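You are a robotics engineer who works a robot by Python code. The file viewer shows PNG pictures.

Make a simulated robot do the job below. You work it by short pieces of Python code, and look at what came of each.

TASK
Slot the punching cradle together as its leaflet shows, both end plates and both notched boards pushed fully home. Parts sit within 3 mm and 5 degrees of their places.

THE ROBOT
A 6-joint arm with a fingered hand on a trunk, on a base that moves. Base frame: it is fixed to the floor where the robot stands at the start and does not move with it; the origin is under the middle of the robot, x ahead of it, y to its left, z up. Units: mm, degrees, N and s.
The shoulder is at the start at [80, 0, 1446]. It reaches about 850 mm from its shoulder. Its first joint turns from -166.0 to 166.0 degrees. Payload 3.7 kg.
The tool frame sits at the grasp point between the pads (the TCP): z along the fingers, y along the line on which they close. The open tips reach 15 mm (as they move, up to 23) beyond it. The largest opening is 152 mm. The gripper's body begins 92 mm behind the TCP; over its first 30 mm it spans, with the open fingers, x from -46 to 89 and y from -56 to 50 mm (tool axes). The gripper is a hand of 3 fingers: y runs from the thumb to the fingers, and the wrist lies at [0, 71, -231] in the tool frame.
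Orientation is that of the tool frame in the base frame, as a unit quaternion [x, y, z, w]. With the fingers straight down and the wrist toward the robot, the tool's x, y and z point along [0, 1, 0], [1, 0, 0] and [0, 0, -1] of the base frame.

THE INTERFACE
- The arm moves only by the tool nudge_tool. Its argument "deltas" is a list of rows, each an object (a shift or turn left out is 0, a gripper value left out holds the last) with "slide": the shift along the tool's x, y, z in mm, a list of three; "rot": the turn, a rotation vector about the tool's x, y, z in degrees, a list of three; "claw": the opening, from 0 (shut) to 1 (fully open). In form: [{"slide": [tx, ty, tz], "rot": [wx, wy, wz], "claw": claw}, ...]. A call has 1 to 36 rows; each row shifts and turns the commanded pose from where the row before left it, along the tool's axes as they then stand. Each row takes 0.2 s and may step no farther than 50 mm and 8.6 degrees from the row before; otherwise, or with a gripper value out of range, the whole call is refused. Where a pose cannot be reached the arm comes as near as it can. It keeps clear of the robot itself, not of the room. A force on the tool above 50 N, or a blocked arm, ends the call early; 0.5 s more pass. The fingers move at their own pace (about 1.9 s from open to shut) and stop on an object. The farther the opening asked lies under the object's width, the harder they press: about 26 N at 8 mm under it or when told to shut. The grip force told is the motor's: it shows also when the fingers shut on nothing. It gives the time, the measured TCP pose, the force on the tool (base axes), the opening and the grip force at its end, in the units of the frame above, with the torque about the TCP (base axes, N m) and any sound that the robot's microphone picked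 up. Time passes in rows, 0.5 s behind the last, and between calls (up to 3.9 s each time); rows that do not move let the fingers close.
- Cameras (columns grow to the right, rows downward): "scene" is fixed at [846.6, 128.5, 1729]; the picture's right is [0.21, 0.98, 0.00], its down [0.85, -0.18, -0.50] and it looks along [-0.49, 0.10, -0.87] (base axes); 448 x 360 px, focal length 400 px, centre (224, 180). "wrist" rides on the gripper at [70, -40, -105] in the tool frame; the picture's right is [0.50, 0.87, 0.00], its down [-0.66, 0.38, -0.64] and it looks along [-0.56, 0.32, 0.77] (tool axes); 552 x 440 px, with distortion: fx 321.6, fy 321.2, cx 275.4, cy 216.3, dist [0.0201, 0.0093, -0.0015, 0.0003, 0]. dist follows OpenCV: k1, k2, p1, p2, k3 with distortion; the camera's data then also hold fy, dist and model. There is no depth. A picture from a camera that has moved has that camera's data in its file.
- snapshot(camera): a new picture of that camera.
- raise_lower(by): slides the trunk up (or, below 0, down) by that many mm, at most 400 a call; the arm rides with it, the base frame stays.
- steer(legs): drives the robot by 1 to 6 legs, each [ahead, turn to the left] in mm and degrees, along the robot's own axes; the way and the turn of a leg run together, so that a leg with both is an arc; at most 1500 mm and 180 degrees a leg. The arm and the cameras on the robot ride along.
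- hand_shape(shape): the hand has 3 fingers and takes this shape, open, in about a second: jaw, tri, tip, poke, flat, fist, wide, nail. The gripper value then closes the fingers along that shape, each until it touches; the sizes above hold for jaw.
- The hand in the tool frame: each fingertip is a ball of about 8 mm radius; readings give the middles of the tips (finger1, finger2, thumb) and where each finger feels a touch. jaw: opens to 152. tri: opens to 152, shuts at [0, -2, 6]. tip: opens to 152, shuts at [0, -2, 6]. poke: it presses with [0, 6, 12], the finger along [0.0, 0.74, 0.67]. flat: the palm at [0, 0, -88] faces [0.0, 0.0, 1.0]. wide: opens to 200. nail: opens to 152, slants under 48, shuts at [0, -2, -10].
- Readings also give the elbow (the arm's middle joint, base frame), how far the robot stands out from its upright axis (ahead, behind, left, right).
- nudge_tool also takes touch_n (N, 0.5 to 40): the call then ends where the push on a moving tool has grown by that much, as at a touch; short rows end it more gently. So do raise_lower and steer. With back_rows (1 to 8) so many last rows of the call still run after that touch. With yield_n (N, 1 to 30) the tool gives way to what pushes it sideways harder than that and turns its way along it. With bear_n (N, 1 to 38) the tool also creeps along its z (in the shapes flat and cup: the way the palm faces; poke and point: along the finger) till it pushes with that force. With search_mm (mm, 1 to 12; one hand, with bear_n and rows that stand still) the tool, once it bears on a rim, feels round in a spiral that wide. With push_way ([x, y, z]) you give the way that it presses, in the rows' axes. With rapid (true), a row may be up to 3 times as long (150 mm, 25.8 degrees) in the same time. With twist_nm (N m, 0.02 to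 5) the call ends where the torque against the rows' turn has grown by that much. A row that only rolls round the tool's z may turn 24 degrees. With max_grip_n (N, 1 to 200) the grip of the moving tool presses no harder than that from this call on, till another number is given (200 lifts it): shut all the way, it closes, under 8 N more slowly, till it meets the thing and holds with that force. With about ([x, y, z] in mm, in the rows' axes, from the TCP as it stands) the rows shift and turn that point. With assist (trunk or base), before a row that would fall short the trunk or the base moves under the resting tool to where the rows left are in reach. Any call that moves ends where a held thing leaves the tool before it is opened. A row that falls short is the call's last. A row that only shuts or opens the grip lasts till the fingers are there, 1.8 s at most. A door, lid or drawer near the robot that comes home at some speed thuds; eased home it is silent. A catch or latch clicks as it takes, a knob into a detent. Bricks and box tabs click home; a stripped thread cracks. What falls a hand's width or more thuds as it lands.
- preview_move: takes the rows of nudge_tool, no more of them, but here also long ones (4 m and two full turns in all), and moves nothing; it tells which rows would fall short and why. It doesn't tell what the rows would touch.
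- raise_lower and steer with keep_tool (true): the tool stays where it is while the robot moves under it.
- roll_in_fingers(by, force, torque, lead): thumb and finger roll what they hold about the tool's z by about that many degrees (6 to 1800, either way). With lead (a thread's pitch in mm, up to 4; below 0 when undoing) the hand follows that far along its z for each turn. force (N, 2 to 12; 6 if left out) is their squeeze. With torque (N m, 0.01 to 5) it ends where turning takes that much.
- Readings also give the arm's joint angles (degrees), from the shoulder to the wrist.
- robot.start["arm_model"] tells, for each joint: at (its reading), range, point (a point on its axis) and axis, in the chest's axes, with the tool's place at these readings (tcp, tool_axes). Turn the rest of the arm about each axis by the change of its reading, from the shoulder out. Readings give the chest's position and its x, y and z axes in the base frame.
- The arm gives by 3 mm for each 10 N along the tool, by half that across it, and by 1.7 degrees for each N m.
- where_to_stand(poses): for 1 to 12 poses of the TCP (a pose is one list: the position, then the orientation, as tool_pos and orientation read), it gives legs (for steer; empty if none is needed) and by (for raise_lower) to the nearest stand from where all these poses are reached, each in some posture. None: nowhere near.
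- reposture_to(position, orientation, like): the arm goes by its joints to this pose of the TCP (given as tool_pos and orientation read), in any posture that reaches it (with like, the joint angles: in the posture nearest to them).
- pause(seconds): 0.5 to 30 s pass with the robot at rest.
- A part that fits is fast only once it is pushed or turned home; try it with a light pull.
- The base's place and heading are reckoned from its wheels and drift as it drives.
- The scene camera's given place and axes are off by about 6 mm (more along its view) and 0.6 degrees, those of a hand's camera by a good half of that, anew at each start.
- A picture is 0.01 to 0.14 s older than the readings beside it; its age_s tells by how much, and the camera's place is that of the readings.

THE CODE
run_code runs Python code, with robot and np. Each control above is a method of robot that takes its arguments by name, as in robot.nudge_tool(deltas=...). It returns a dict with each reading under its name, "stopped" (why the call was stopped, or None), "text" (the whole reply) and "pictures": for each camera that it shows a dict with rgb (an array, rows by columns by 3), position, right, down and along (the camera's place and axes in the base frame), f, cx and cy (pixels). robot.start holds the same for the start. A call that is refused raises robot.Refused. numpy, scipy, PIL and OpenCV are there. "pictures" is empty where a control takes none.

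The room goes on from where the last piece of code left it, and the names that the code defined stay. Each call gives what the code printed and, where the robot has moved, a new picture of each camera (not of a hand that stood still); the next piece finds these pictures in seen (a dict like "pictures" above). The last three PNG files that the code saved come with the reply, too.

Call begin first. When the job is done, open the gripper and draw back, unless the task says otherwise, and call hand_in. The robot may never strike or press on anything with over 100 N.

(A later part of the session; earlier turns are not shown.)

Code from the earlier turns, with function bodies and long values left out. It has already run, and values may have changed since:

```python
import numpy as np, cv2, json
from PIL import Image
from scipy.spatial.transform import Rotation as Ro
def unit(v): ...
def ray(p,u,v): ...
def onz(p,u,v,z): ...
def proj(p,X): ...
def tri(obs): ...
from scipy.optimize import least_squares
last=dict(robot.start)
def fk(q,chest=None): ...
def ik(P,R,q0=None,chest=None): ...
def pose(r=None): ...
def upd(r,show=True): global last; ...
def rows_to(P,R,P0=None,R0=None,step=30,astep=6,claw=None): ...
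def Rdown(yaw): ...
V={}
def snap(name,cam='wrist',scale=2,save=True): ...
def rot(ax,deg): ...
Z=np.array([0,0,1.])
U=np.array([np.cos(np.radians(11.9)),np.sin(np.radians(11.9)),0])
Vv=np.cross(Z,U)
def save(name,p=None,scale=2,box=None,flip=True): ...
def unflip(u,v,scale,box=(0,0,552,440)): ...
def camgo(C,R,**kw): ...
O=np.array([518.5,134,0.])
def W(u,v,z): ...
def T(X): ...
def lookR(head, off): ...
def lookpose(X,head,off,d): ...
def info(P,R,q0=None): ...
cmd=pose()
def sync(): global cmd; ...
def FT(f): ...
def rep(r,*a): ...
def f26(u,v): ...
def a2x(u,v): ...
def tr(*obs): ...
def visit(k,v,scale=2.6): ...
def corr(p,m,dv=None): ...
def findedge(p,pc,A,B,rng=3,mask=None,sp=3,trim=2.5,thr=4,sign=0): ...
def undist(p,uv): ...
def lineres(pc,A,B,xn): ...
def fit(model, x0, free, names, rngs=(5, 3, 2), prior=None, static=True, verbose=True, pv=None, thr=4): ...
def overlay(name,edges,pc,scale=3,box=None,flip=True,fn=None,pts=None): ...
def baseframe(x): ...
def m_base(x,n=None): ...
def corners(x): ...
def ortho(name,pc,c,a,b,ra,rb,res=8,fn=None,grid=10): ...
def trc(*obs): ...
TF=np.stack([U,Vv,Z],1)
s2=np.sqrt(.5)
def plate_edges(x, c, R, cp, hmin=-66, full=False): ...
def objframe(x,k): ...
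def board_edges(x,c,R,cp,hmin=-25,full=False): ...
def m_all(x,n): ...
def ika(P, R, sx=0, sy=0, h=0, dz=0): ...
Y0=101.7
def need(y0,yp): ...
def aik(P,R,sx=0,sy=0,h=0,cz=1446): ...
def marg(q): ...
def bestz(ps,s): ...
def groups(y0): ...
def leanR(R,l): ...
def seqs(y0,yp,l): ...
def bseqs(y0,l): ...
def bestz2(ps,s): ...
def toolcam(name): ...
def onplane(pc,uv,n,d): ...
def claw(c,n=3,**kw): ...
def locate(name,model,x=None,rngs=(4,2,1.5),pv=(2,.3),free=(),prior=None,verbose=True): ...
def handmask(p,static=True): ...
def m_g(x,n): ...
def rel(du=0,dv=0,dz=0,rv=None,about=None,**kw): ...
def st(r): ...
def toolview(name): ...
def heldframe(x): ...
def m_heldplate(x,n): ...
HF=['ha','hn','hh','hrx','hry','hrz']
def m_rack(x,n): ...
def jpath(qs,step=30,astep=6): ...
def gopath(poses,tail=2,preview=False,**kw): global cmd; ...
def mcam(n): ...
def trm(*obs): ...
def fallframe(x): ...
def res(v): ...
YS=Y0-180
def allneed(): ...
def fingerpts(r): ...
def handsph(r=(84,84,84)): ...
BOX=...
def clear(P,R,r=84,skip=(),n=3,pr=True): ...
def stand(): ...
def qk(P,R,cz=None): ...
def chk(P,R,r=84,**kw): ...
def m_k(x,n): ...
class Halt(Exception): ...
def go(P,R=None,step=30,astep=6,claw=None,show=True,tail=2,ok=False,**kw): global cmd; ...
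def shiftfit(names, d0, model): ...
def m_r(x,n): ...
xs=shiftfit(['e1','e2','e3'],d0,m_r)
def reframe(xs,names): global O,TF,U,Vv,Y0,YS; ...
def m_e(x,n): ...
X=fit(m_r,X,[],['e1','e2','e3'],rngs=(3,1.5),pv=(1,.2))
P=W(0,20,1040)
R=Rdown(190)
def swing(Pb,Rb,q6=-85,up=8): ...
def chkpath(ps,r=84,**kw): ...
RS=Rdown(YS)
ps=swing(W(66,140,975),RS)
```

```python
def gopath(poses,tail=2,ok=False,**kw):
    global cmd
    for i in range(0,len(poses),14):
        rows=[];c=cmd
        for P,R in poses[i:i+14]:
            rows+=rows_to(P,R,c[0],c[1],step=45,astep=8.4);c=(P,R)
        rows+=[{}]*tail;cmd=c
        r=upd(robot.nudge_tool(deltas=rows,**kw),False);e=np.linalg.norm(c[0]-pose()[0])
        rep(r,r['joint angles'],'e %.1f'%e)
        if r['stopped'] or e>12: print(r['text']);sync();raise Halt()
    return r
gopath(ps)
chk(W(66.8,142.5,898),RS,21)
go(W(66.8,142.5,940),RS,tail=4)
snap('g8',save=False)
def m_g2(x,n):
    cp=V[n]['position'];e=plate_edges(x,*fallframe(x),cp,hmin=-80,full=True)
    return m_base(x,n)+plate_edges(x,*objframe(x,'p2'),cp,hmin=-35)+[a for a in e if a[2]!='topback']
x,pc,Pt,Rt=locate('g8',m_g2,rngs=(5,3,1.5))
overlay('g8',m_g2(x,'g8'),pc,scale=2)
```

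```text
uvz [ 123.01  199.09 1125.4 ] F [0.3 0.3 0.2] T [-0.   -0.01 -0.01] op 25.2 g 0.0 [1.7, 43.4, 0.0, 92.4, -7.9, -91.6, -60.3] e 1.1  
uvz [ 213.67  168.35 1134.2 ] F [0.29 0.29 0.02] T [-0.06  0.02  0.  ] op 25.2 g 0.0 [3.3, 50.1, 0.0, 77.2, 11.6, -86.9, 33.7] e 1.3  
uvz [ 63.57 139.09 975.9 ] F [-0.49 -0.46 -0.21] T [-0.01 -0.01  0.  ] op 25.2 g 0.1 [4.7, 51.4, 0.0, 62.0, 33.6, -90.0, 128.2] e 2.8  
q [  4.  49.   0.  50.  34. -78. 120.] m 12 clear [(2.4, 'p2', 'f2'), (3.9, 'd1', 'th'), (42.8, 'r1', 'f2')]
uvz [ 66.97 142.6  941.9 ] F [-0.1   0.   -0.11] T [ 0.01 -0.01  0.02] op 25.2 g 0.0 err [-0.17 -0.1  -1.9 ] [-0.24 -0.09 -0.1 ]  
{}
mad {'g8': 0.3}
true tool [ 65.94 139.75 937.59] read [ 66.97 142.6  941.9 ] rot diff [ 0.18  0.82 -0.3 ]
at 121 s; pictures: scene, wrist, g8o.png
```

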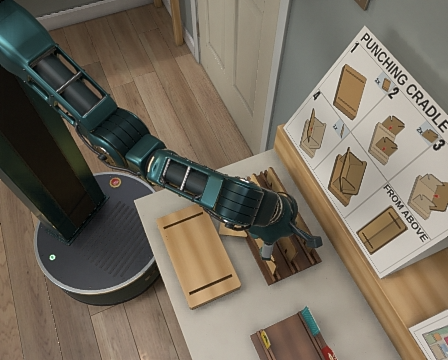

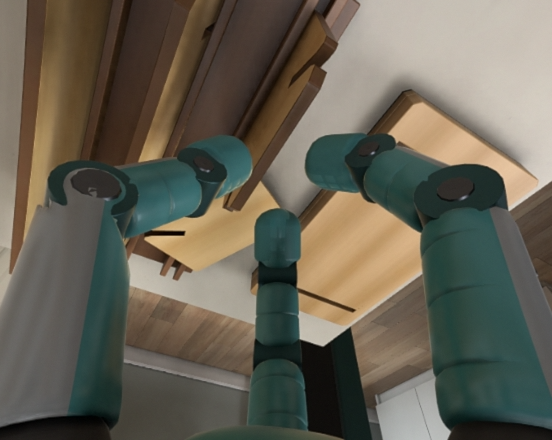

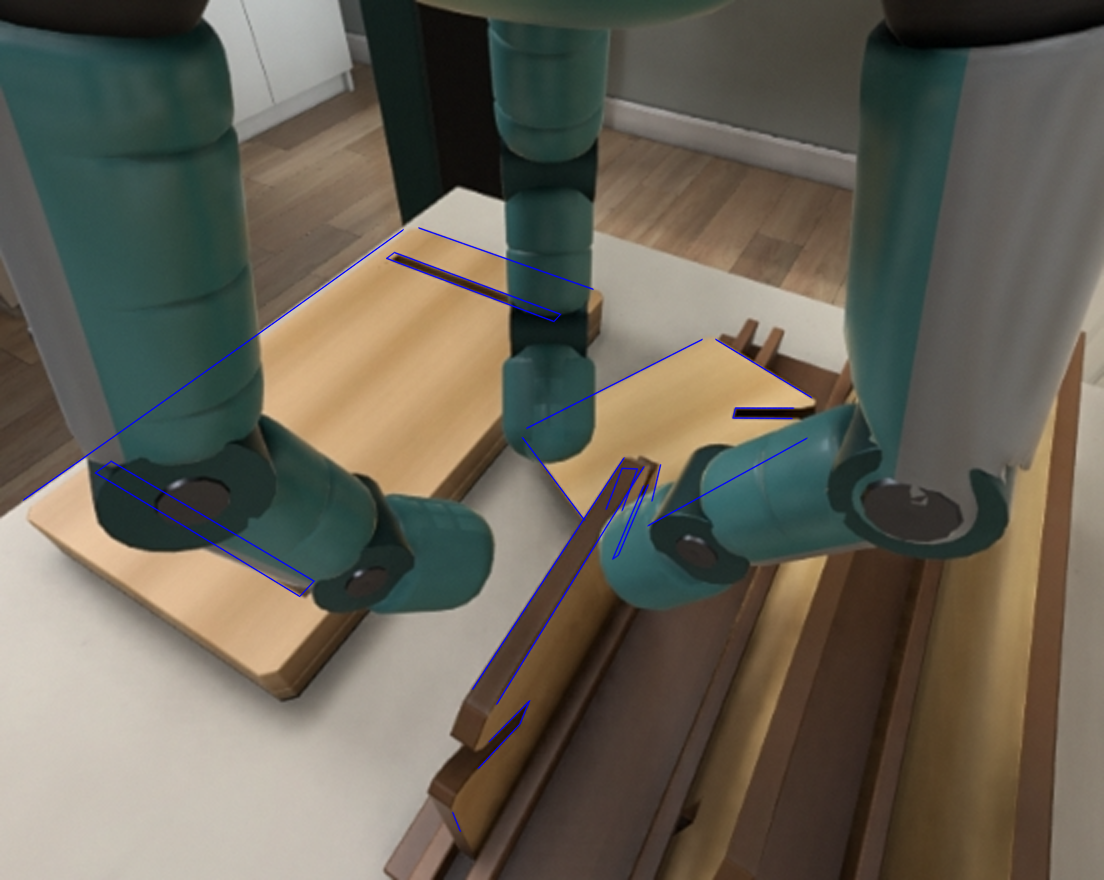

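```python
def m_g2(x,n):
    cp=V[n]['position'];e=plate_edges(x,*fallframe(x),cp,hmin=-80,full=True)
    c,R=objframe(x,'p2');f=lambda a,n_,h:c+R@np.array([a,n_,h]);t=x['pt']/2
    E=[(f(-34,t,0),f(34,t,0),'top'),(f(-34,-t,0),f(34,-t,0),'top'),(f(51,t,-17),f(51,t,-60),'side')]
    return m_base(x,n)+E+[a for a in e if a[2] in('bottom','side')]
x,pc,Pt,Rt=locate('g8',m_g2,rngs=(5,3,1.5),pv=(4,.5))
rel(.9,2.7,-9,step=5,touch_n=3,tail=3)
snap('g9',save=False)
x,pc,Pt,Rt=locate('g9',m_g2,rngs=(6,3,1.5),pv=(4,.5))
overlay('g9',m_g2(x,'g9'),pc,scale=3)
```

```text
{}
mad {'g8': 0.34}
true tool [ 66.38 139.78 937.64] read [ 66.97 142.6  941.9 ] rot diff [ 0.21  0.87 -0.39]
uvz [ 66.78 143.98 930.7 ] F [ 0.16 -0.07 -0.22] T [-0.01 -0.02 -0.04] op 25.2 g 0.1 err [0.92 1.22 0.3 ] [-0.24 -0.09 -0.1 ]  
{}
mad {'g9': 0.22}
true tool [ 64.62 142.1  928.71] read [ 66.78 143.98 930.7 ] rot diff [-0.08  0.28 -0.12]
at 123 s; pictures: scene, wrist, g9o.png
```

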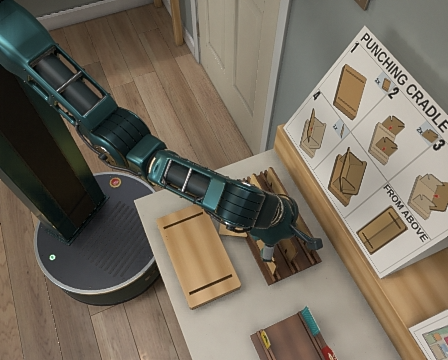

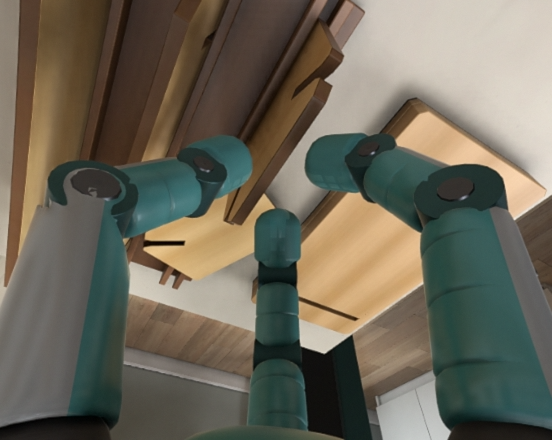

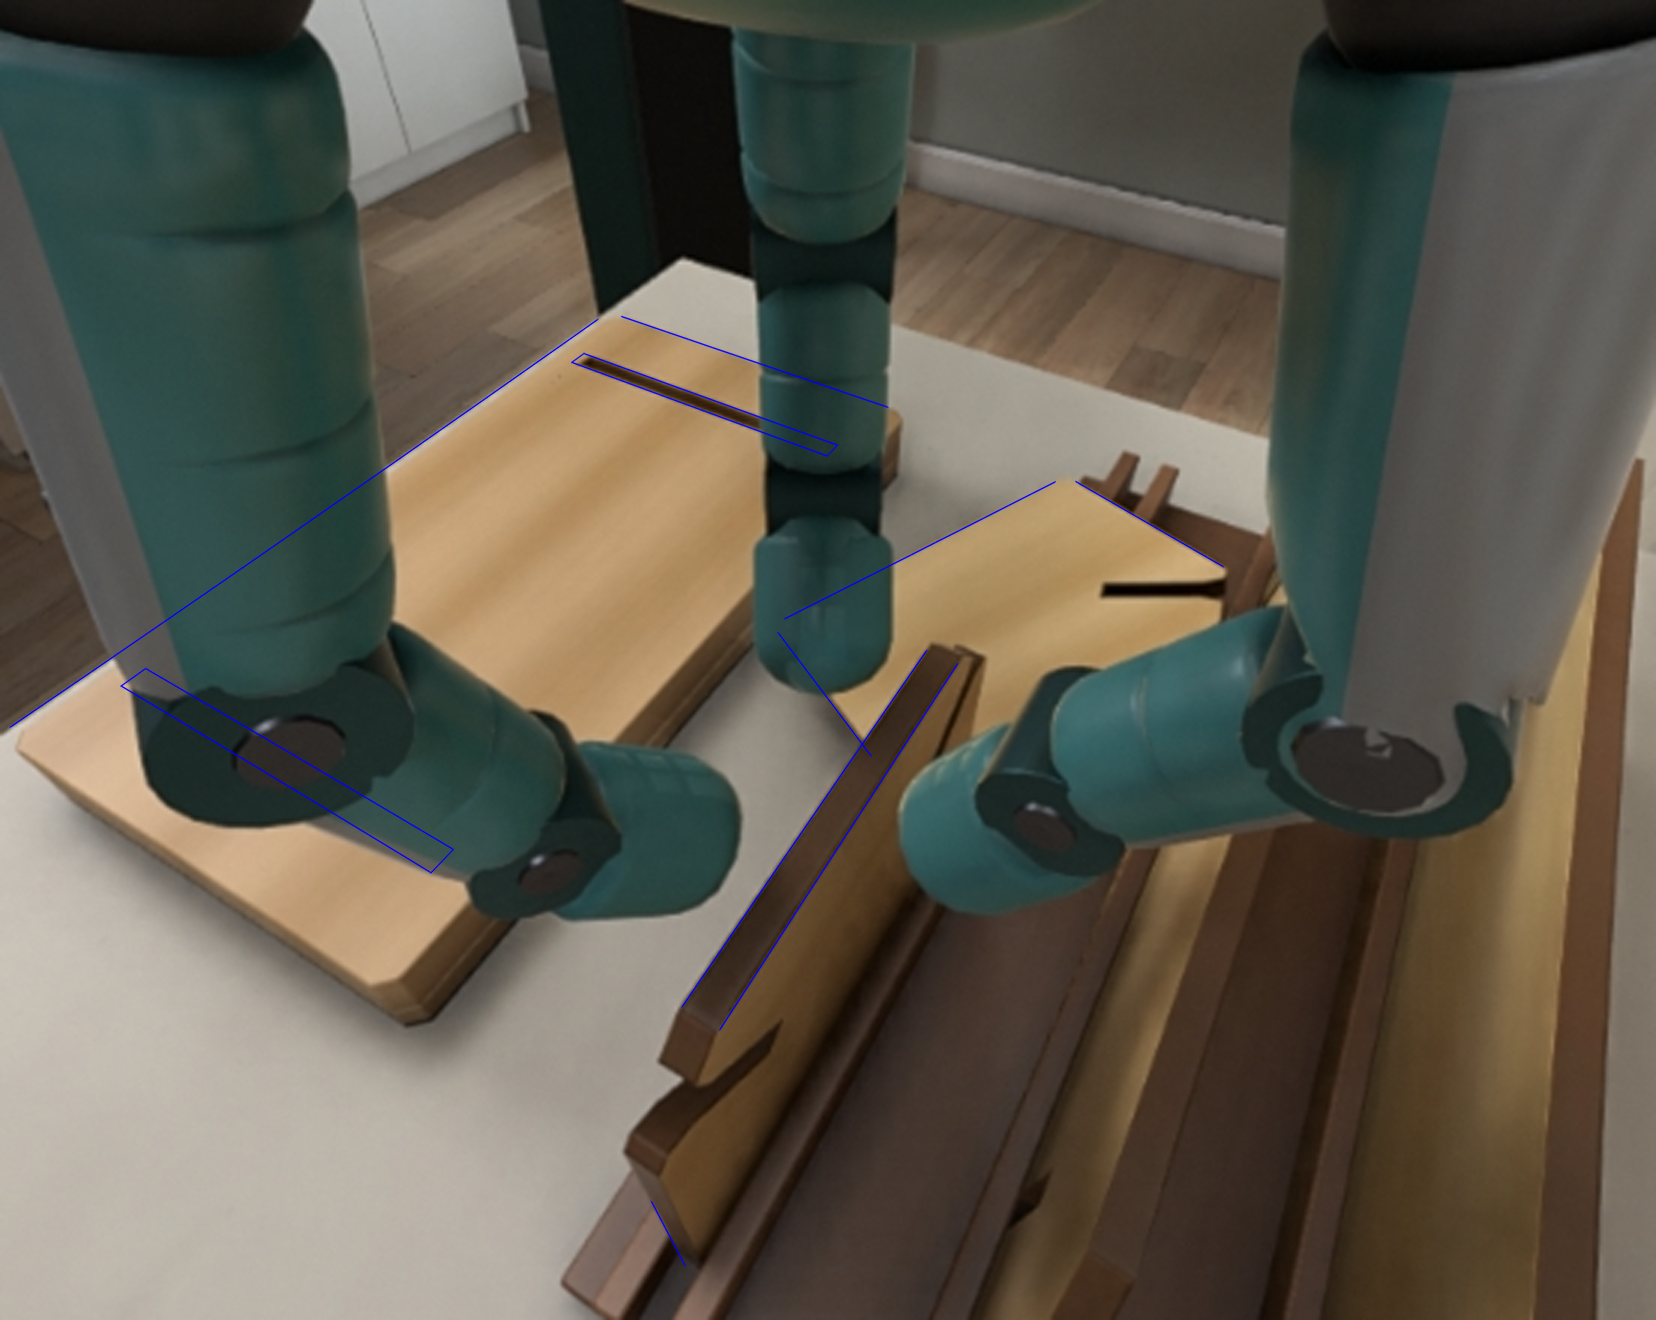

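```python
rel(1.8,.2,-31,step=5,touch_n=3,tail=3)
for c in (.12,.08):
    claw(c,4)
snap('g10',save=False);save('g10',scale=4,box=(130,40,430,340))
claw(.04,4)
snap('g11',save=False);save('g11',scale=4,box=(130,40,430,340))
claw(0,6)
snap('g12',save=False);save('g12',scale=4,box=(130,40,430,340))
```

```text
uvz [ 69.34 144.81 901.1 ] F [-0.21 -0.09 -0.09] T [-0.03  0.02 -0.01] op 25.2 g 0.1 err [ 0.16  0.59 -1.1 ] [-0.24 -0.09 -0.1 ]  
0.12 op 18.1 g 0.1 [[13.1, 7.5, 4.9], [-13.4, 6.5, 4.5], [1.0, -16.1, 4.9]] r [15.1  14.89 16.13] F [ 0.02  0.06 -0.03] None {}
0.08 op 13.9 g 4.0 [[7.4, 5.5, 3.8], [-7.6, 5.0, 3.1], [-0.7, -14.2, 5.8]] r [ 9.22  9.1  14.22] F [-0.13  0.09  0.06] None {'touch': [[8.2, -1.6, 2.7], [-7.5, -1.9, 4.5], [0.1, -8.9, 5.9]]}
0.04 op 13.5 g 24.8 [[5.6, 3.7, 2.1], [-5.4, 3.0, 2.0], [-0.4, -13.1, 5.3]] r [ 6.71  6.18 13.11] F [ 0.15 -0.31  0.16] None {'touch': [None, None, [0.2, -9.2, 5.1]]}
0 op 13.5 g 25.9 [[5.6, 3.7, 2.1], [-5.4, 3.0, 2.0], [-0.4, -13.1, 5.3]] r [ 6.71  6.18 13.11] F [-0.18 -0.56 -0.1 ] None {'touch': [None, None, [-0.5, -9.4, 5.1]]}
at 132 s; pictures: scene, wrist, g10.png, g11.png, g12.png
```

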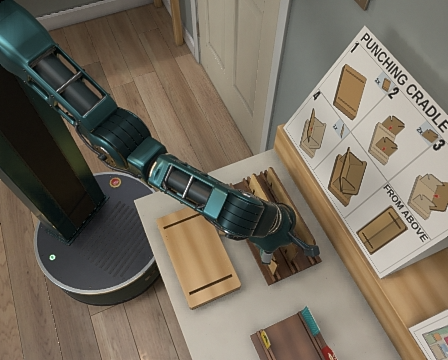

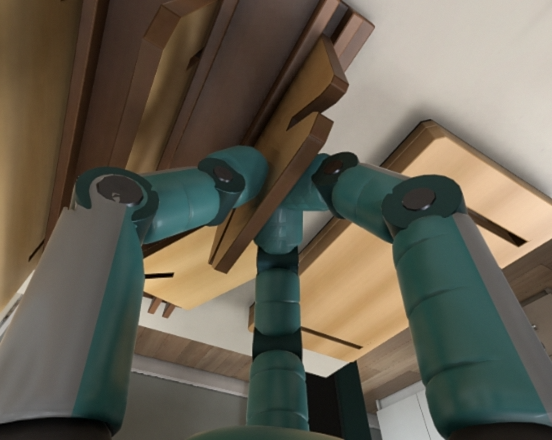

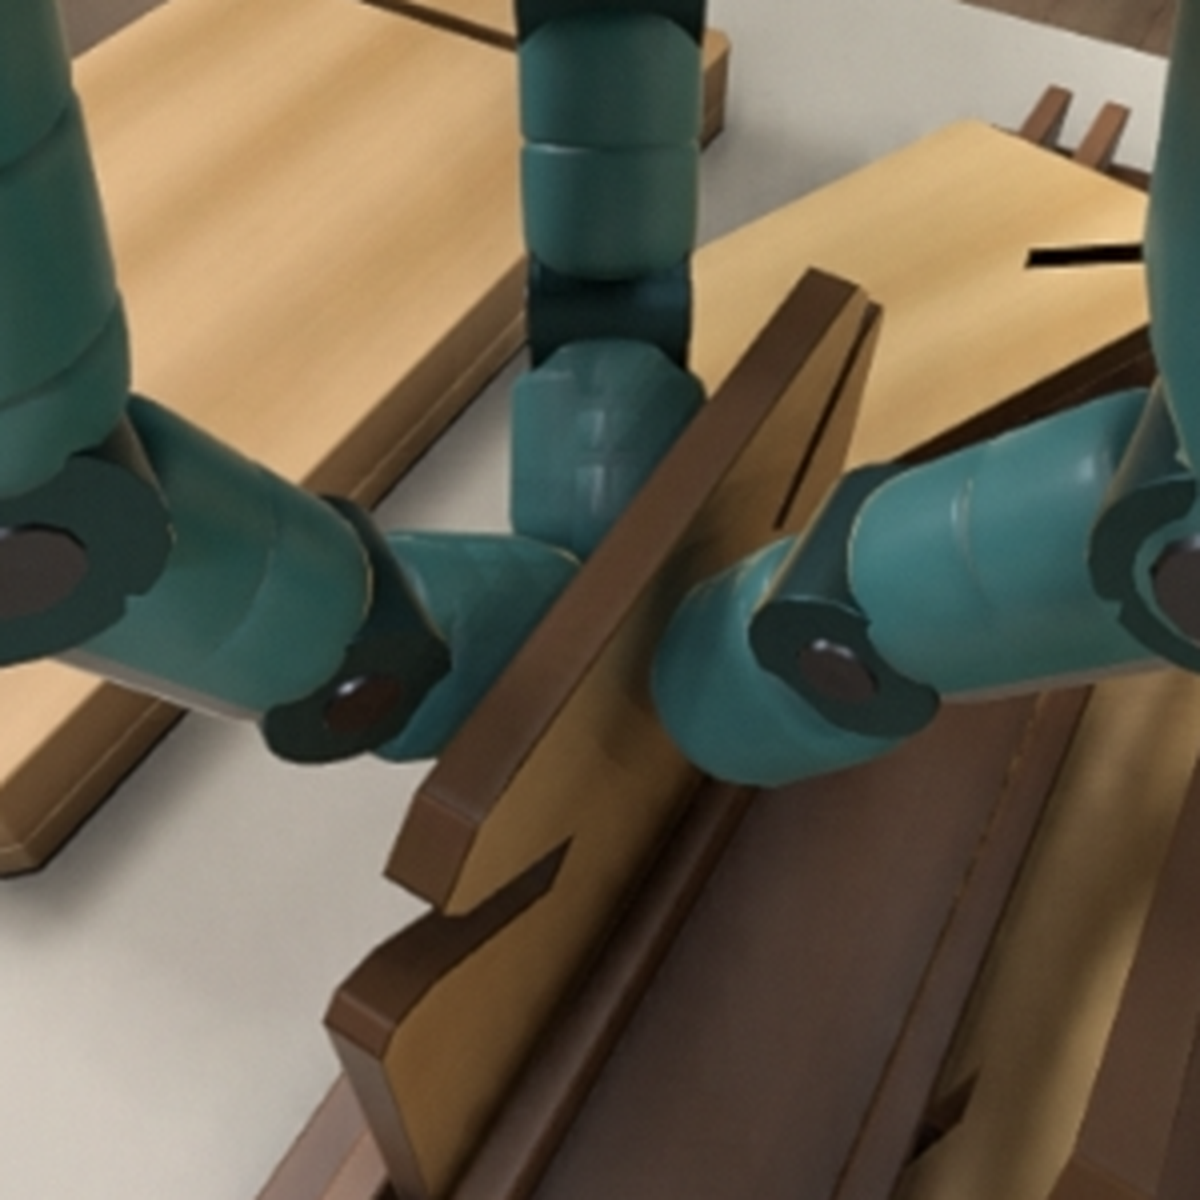

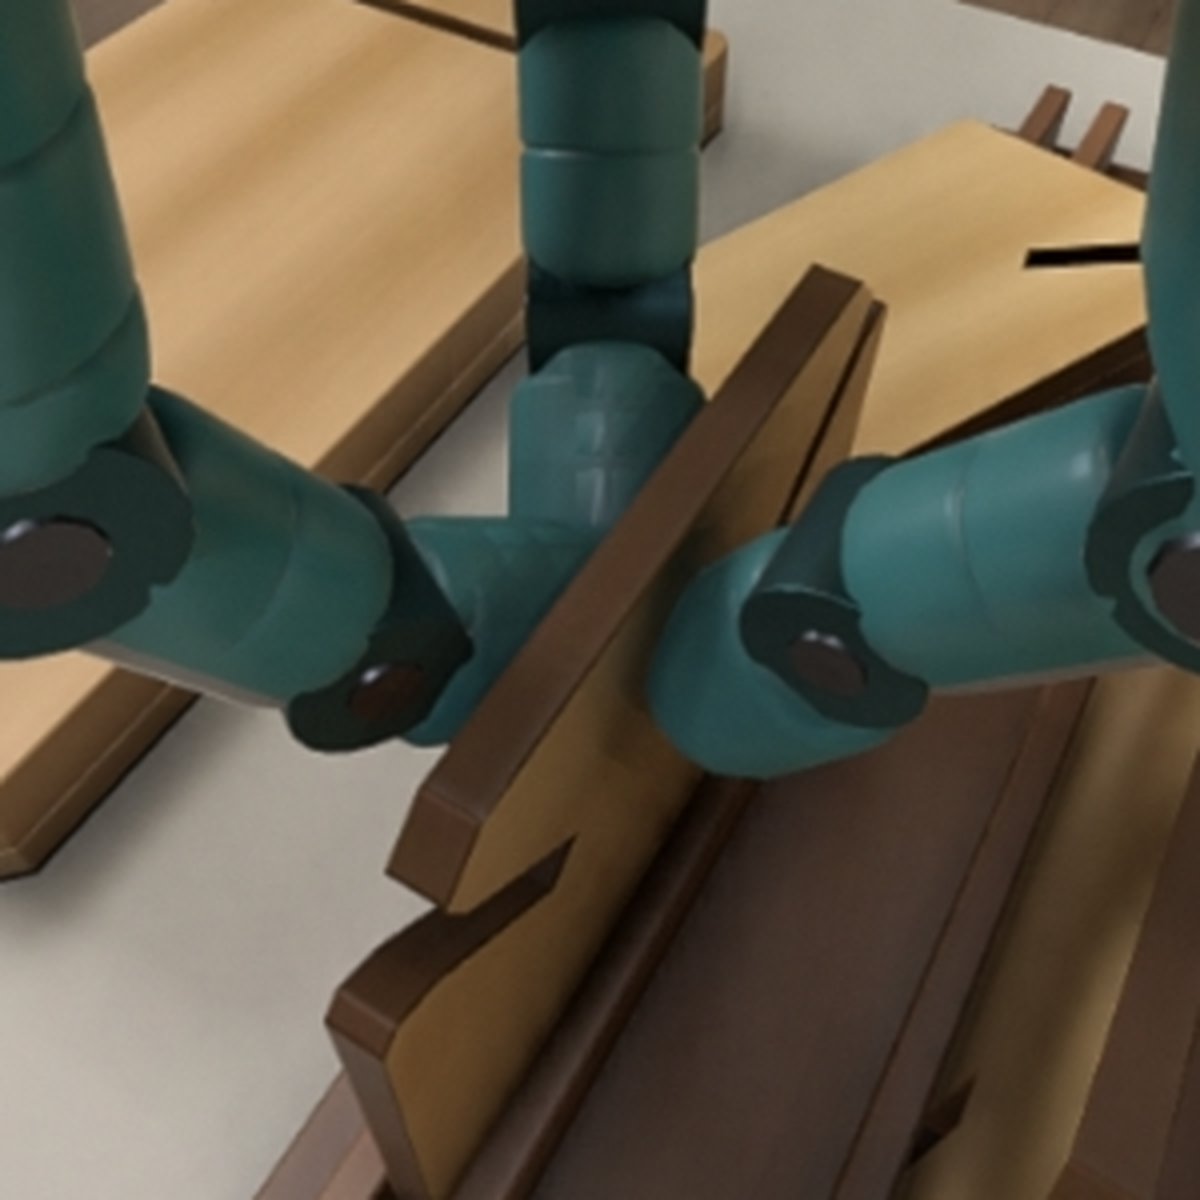

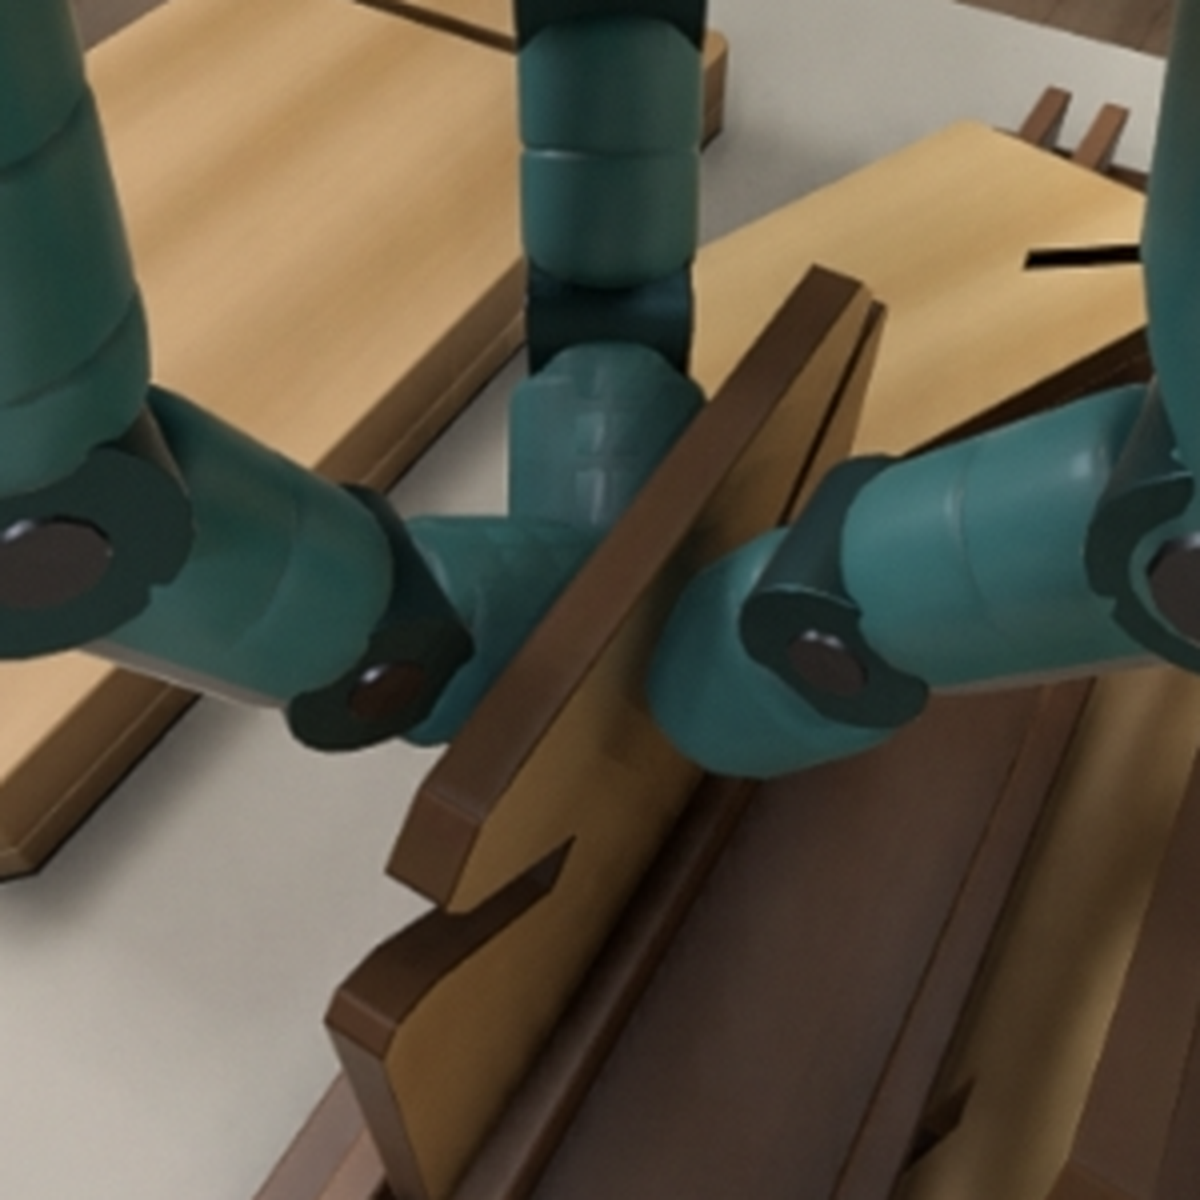

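```python
claw(.15,3)
claw(0,8,max_grip_n=9)
r=upd(robot.pause(seconds=3),False);rep(r);st(r)
snap('g13',save=False);save('g13',scale=3,box=(130,0,430,340))
r=rel(0,0,7,step=3,tail=3);st(r)
snap('g14',save=False);save('g14',scale=3,box=(130,0,430,340))
r=upd(robot.pause(seconds=15),False);rep(r);st(r)
snap('g15',save=False);save('g15',scale=3,box=(130,0,430,340))
```

```text
0.15 op 22.9 g 0.0 [[16.8, 10.2, 5.8], [-16.9, 9.8, 6.1], [0.7, -19.5, 6.0]] r [19.65 19.54 19.51] F [-0.05  0.05 -0.01] None {}
0 op 5.6 g 8.4 [[5.7, 4.2, 4.6], [-6.0, 3.7, 5.5], [0.2, -13.7, 7.7]] r [ 7.08  7.05 13.7 ] F [0.03 0.   0.19] None {'touch': [[3.9, 0.2, 5.5], [-4.4, -0.2, 5.9], [0.1, -8.0, 5.7]]}
uvz [ 69.39 145.   900.6 ] F [0.09 0.2  0.02] T [-0.04 -0.02 -0.02] op 5.6 g 8.7  {'touch': [[3.6, 0.1, 5.2], [-4.5, 0.2, 6.2], [0.1, -7.9, 6.6]]}
   tips [[5.7, 4.2, 4.6], [-6.0, 3.7, 5.5], [0.2, -13.7, 7.7]] [[3.6, 0.1, 5.2], [-4.5, 0.2, 6.2], [0.1, -7.9, 6.6]]
uvz [ 69.48 145.39 906.7 ] F [-0.42  0.06 -0.32] T [ 0.01 -0.02  0.03] op 5.7 g 8.7 err [0.02 0.01 0.3 ] [-0.24 -0.09 -0.1 ]  {'touch': [[4.0, 0.4, 5.0], [-4.0, -0.1, 6.0], [-0.4, -8.3, 5.5]]}
   tips [[5.7, 4.2, 4.6], [-6.0, 3.7, 5.5], [0.2, -13.7, 7.7]] [[4.0, 0.4, 5.0], [-4.0, -0.1, 6.0], [-0.4, -8.3, 5.5]]
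uvz [ 69.48 145.39 906.6 ] F [ 0.02  0.06 -0.33] T [-0.01 -0.01  0.  ] op 5.7 g 8.7  {'touch': [[3.6, 0.5, 4.9], [-4.1, -0.3, 6.4], [0.4, -8.1, 6.2]]}
   tips [[5.7, 4.2, 4.6], [-6.0, 3.7, 5.5], [0.2, -13.7, 7.7]] [[3.6, 0.5, 4.9], [-4.1, -0.3, 6.4], [0.4, -8.1, 6.2]]
at 155 s; pictures: scene, wrist, g13.png, g14.png, g15.png
```

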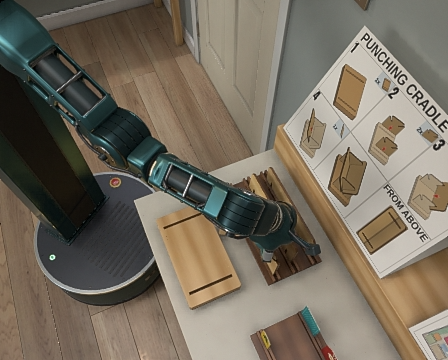

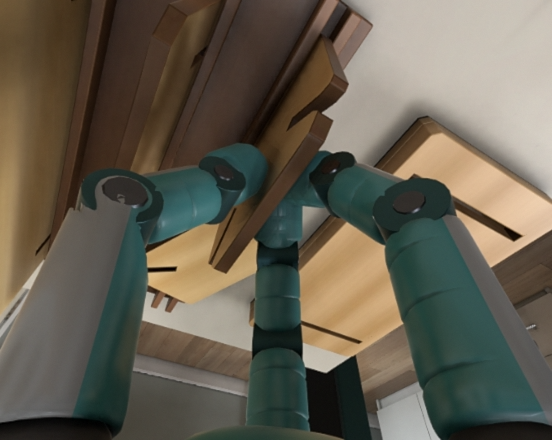

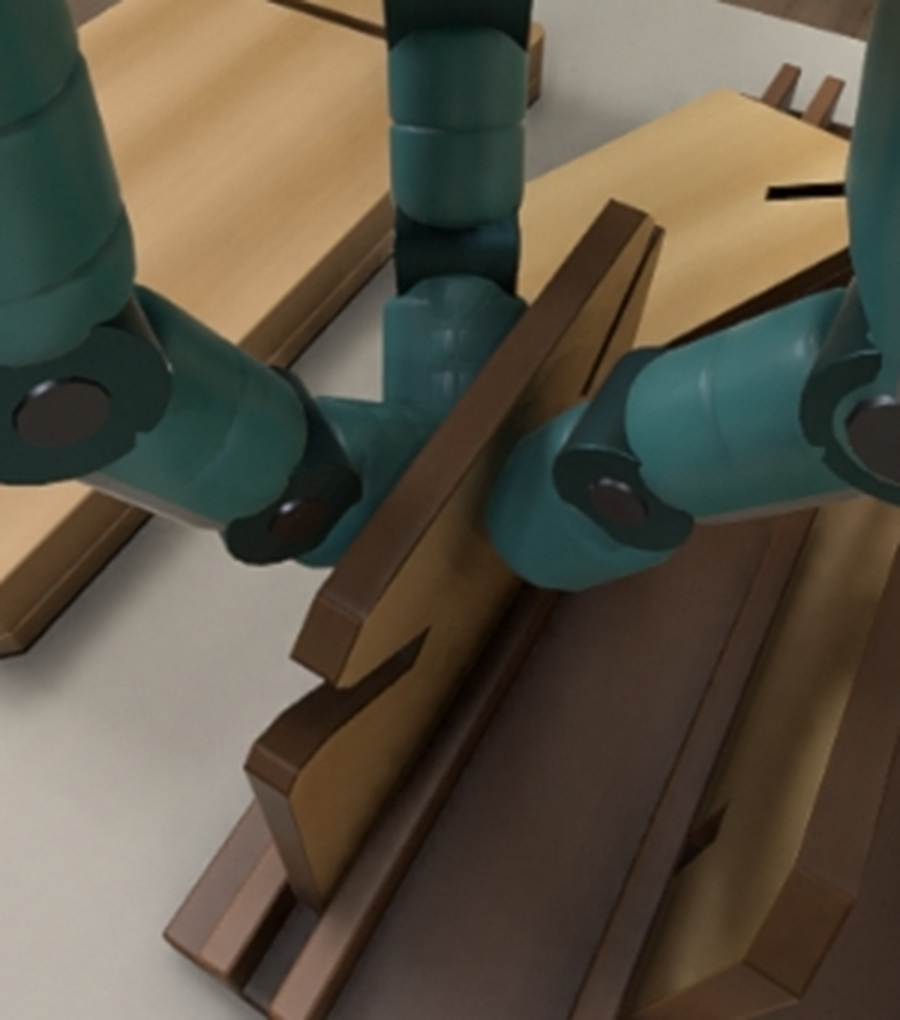

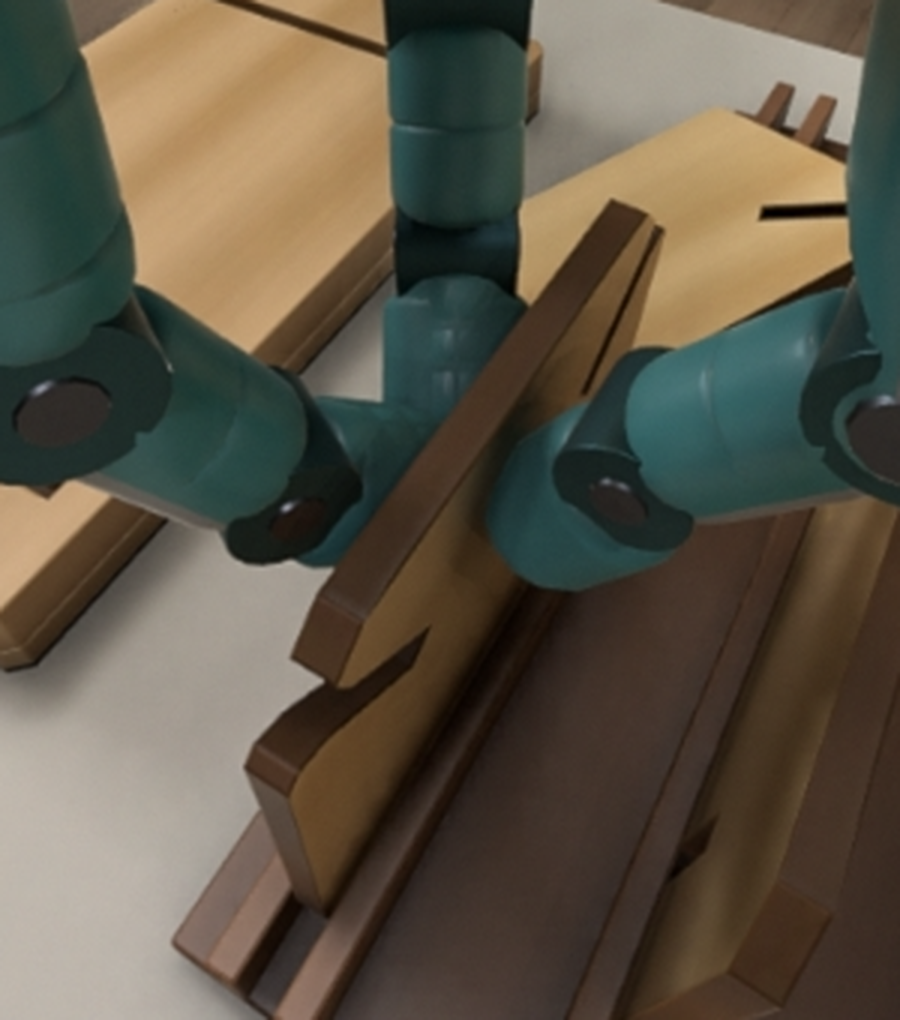

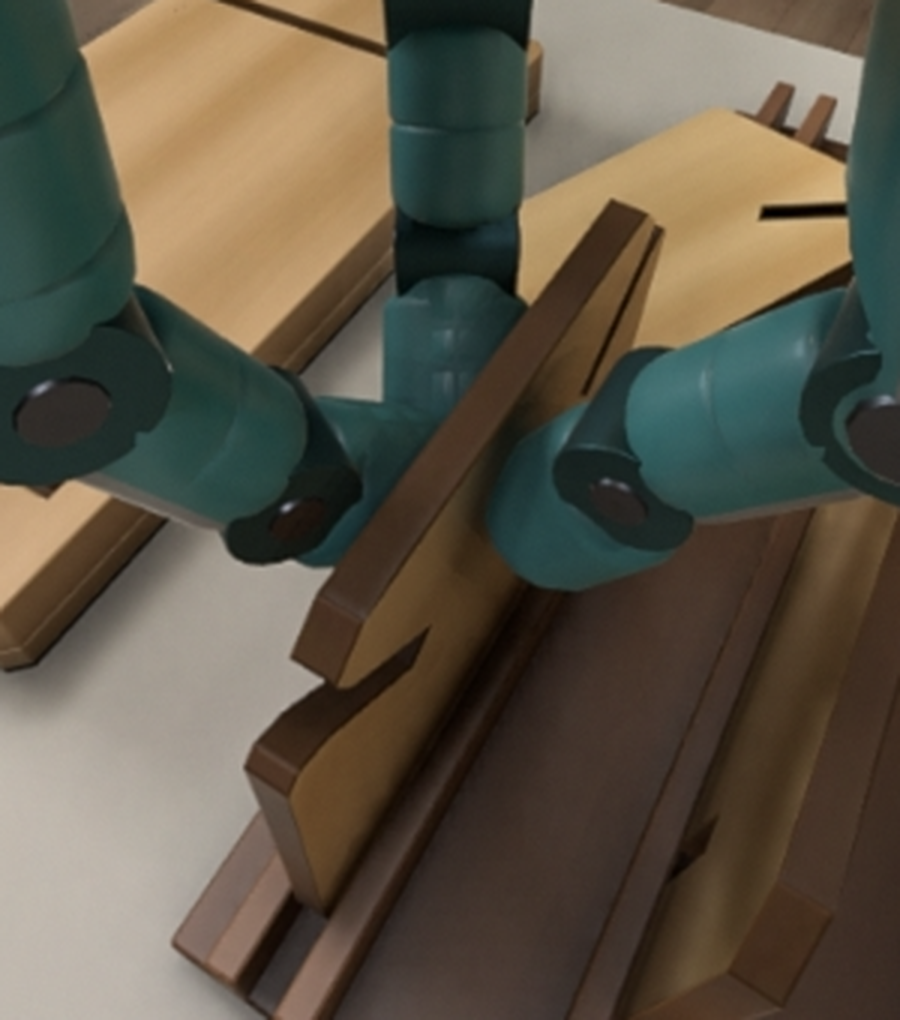

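```python
rows=[{'slide':[0,0,-6]}]+[{'slide':[0,0,9]},{'slide':[0,0,-9]}]*6+[{'slide':[0,0,6]}]+[{}]*3
r=upd(robot.nudge_tool(deltas=rows),False);rep(r);st(r)
snap('g16',save=False)
d=np.abs(V['g16']['rgb'].astype(int)-V['g15']['rgb']).sum(2)
Image.fromarray(np.clip(d*2,0,255).astype(np.uint8)[::-1,::-1].copy()).resize((1104,880)).save('d.png')
```

```text
uvz [ 69.54 144.76 906.8 ] F [ 0.2   0.14 -0.58] T [ 0.01 -0.03 -0.03] op 5.7 g 8.3  {'touch': [[3.9, 0.2, 4.4], [-4.3, 0.3, 6.8], [0.6, -8.3, 6.3]]}
   tips [[5.7, 4.2, 4.6], [-5.0, 3.8, 5.6], [0.2, -13.7, 7.7]] [[3.9, 0.2, 4.4], [-4.3, 0.3, 6.8], [0.6, -8.3, 6.3]]
at 158 s; pictures: scene, wrist, d.png
```

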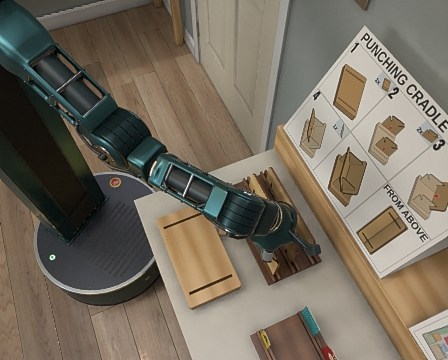

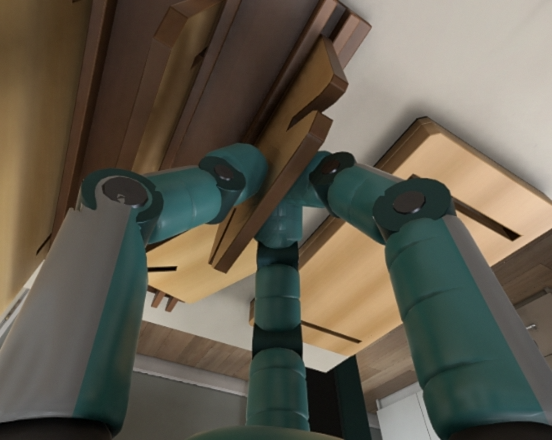

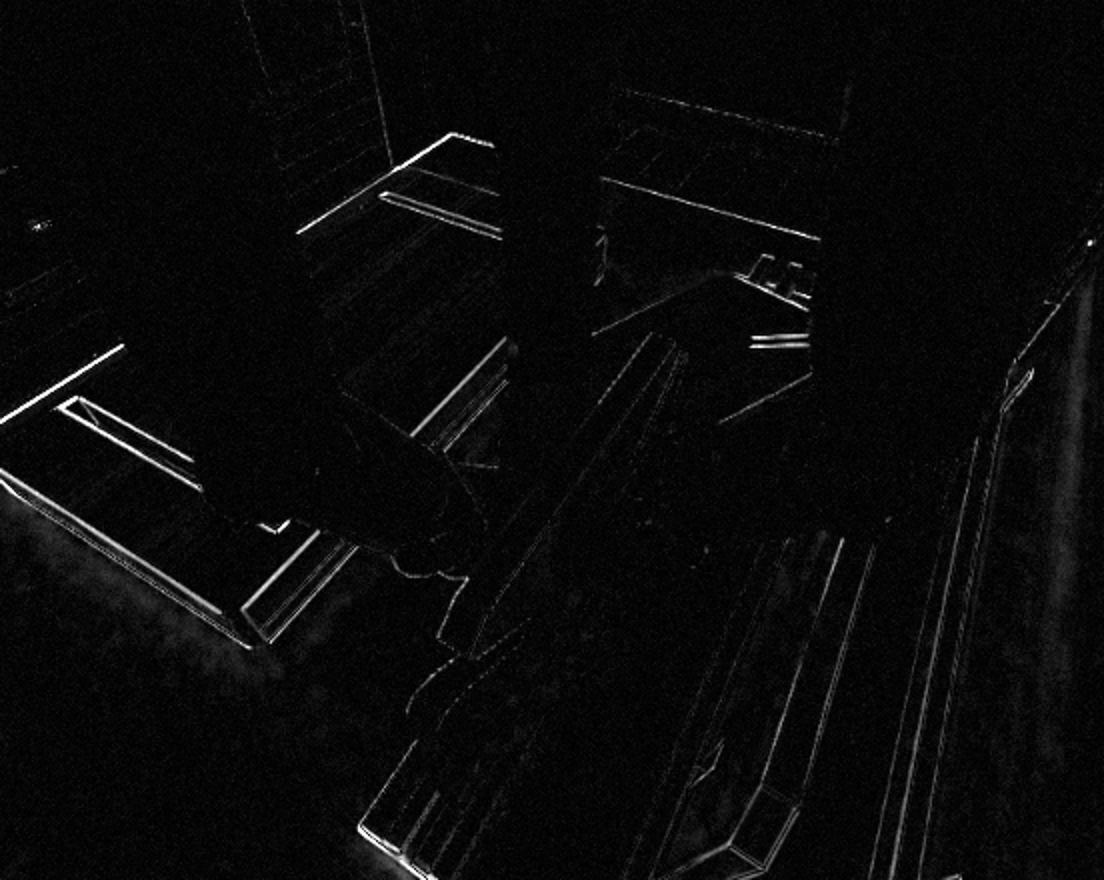

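```python
r=rel(1,0,28,step=4,tail=3);st(r)
snap('g17',save=False)
HS=np.stack([[1,0,0],[0,-1,0],[0,0,-1.]],1)
def heldframe(x): return HS@np.array([x['ha'],x['hn'],x['hh']]),HS@Ro.from_rotvec(np.radians([x['hrx'],x['hry'],x['hrz']])).as_matrix()
def hp_edges(x,c,R):
    t=x['pt']/2;w=x['pw']/2;f=lambda a,h,n=t:c+R@np.array([a,n,h]);ph=x['ph']
    ap=x['pa'];k=x['pk']/2;d0=x['pd']
    ax=np.array([s2,s2]);nr=np.array([-s2,s2]);o=np.array([0,-ap]);g=lambda d,e:f(*(o+ax*d+nr*e))
    return [(f(-34,0),f(34,0),'top'),(f(-34,0,-t),f(34,0,-t),'topback'),(f(w,-17),f(w,-ph+3),'side'),(f(w,-17,-t),f(w,-ph+3,-t),'sideback'),
      (f(w-4,-ph),f(5,-ph),'bottom'),(g(d0,k),g(d0+20,k),'sup'),(g(d0,-k),g(d0+22,-k),'slo')]
def m_hp(x,n): return hp_edges(x,*heldframe(x))
H=dict(X);H.update(ha=0,hn=5,hh=14,hrx=0,hry=0,hrz=0)
n=toolview('g17')
overlay(n,m_hp(H,n),toolcam('g17'),scale=4,box=(170,0,400,290))
save('g17',scale=4,box=(170,0,400,290))
```

```text
uvz [ 69.4  144.18 935.4 ] F [ 0.1  -0.1  -0.51] T [ 0.05 -0.01 -0.03] op 5.7 g 8.5 err [ 1.1   1.22 -0.4 ] [-0.13 -0.1  -0.1 ]  {'touch': [[3.9, -0.3, 5.0], [-3.6, 0.0, 5.8], [0.4, -7.7, 6.4]]}
   tips [[5.7, 4.2, 4.6], [-5.0, 3.8, 5.6], [0.2, -13.7, 7.7]] [[3.9, -0.3, 5.0], [-3.6, 0.0, 5.8], [0.4, -7.7, 6.4]]
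at 161 s; pictures: scene, wrist, g17to.png, g17.png
```

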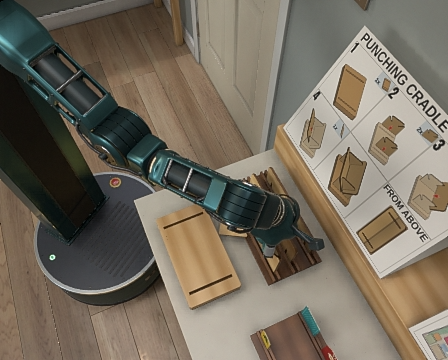

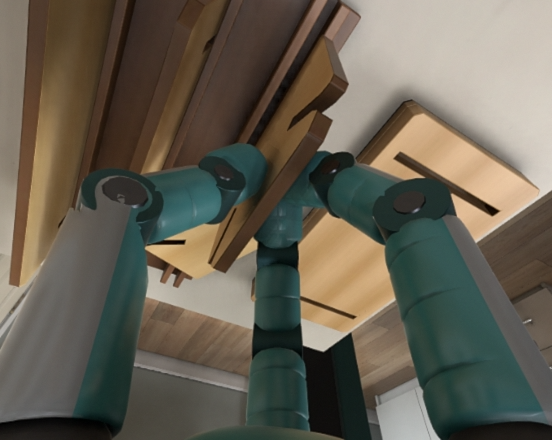

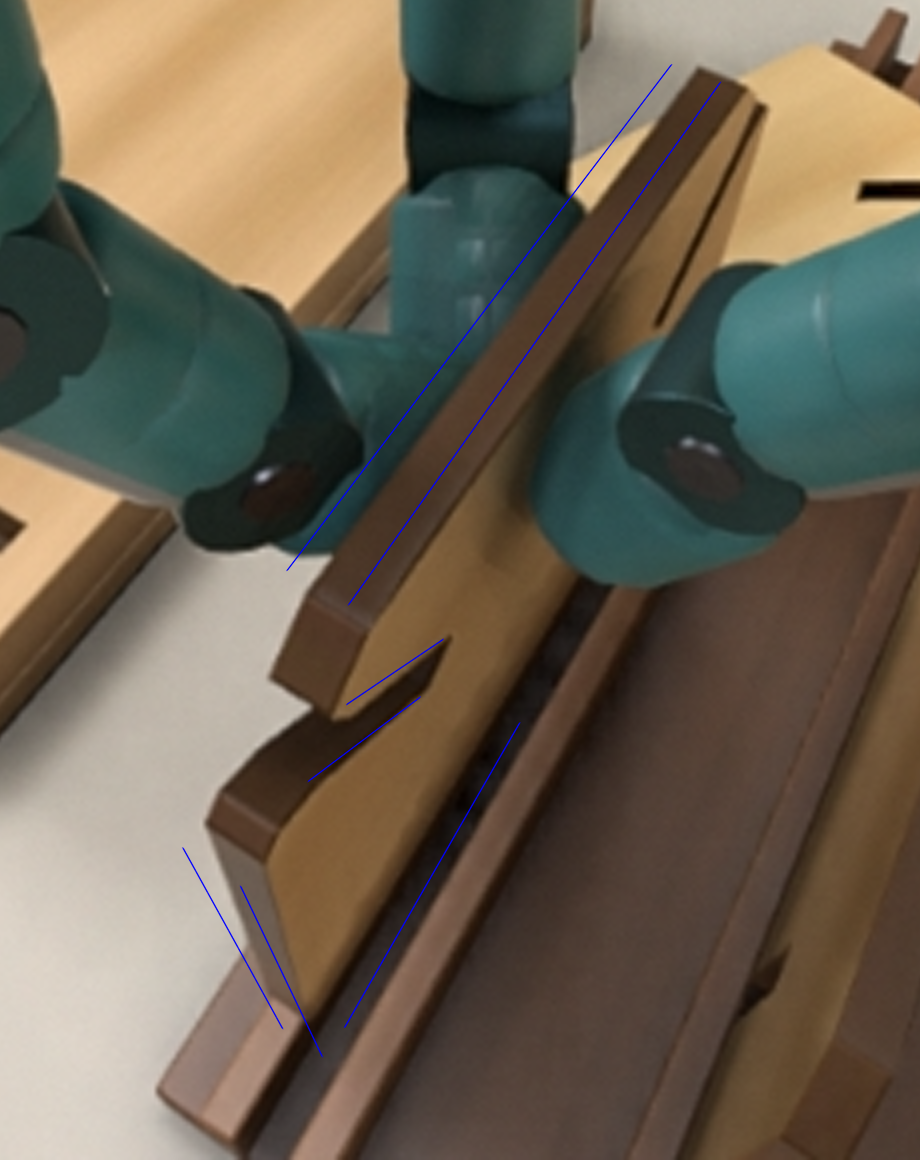

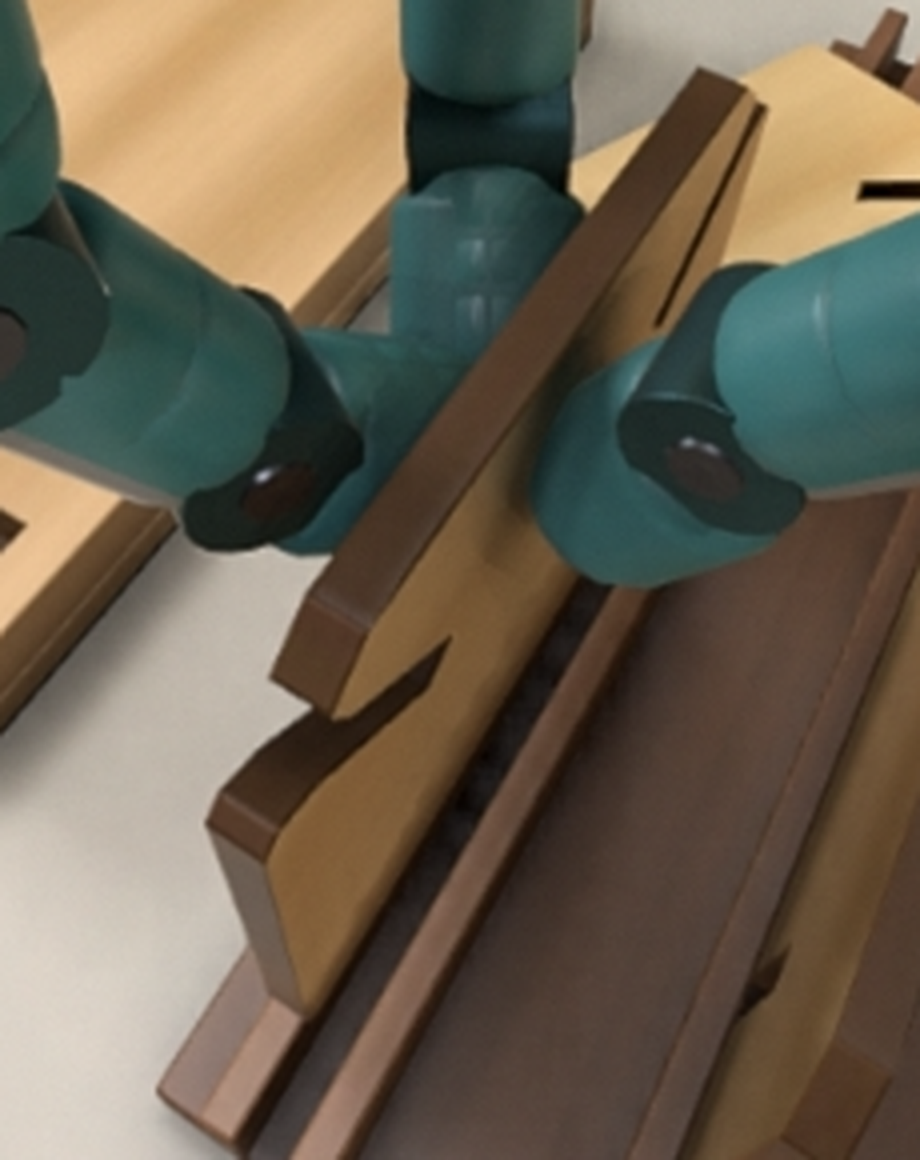

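```python
bx=(170,0,400,290);t=2.78
PP=[((-35.5,-t,0),(697,68)),((-35.5,t,0),(747,87)),((35.5,-t,0),(309,594)),((35.5,t,0),(369,628)),((50.9,-t,-15.5),(206,826)),((50.9,t,-15.5),(265,864)),((50.9,t,-81.7),(304,1016)),((22.1,t,-27.7),(451,634)),((-22.1,t,-27.7),(657,327))]
tc=toolcam('g17')
def res(v):
    y=dict(H);y.update(zip(HF,v));c,R=heldframe(y)
    return (proj(tc,[c+R@np.array(l) for l,_ in PP])-[unflip(*u,4,bx) for _,u in PP]).ravel()
s=least_squares(res,[H[k] for k in HF]);print(s.x,s.fun);H.update(zip(HF,s.x))
H=fit(m_hp,H,HF,[n],rngs=(2.5,1.5),static=False)
overlay(n,m_hp(H,n),tc,scale=4,box=bx)
```

```text
[-2.12  6.59 11.13 -4.    0.6  -0.55] [-0.79 -0.11 -0.11 -0.44 -0.23  0.9  -0.29  0.24  0.16 -0.55  0.75 -0.81 -0.89  0.36 -0.2   0.58  1.52 -0.17]
{'ha': '-1.58±0.17', 'hn': '7.77±0.29', 'hh': '14.39±0.80', 'hrx': '-4.16±0.08', 'hry': '0.27±0.13', 'hrz': '-0.17±0.07'}
mad {'g17t': 0.13}
at 161 s; pictures: g17to.png
```

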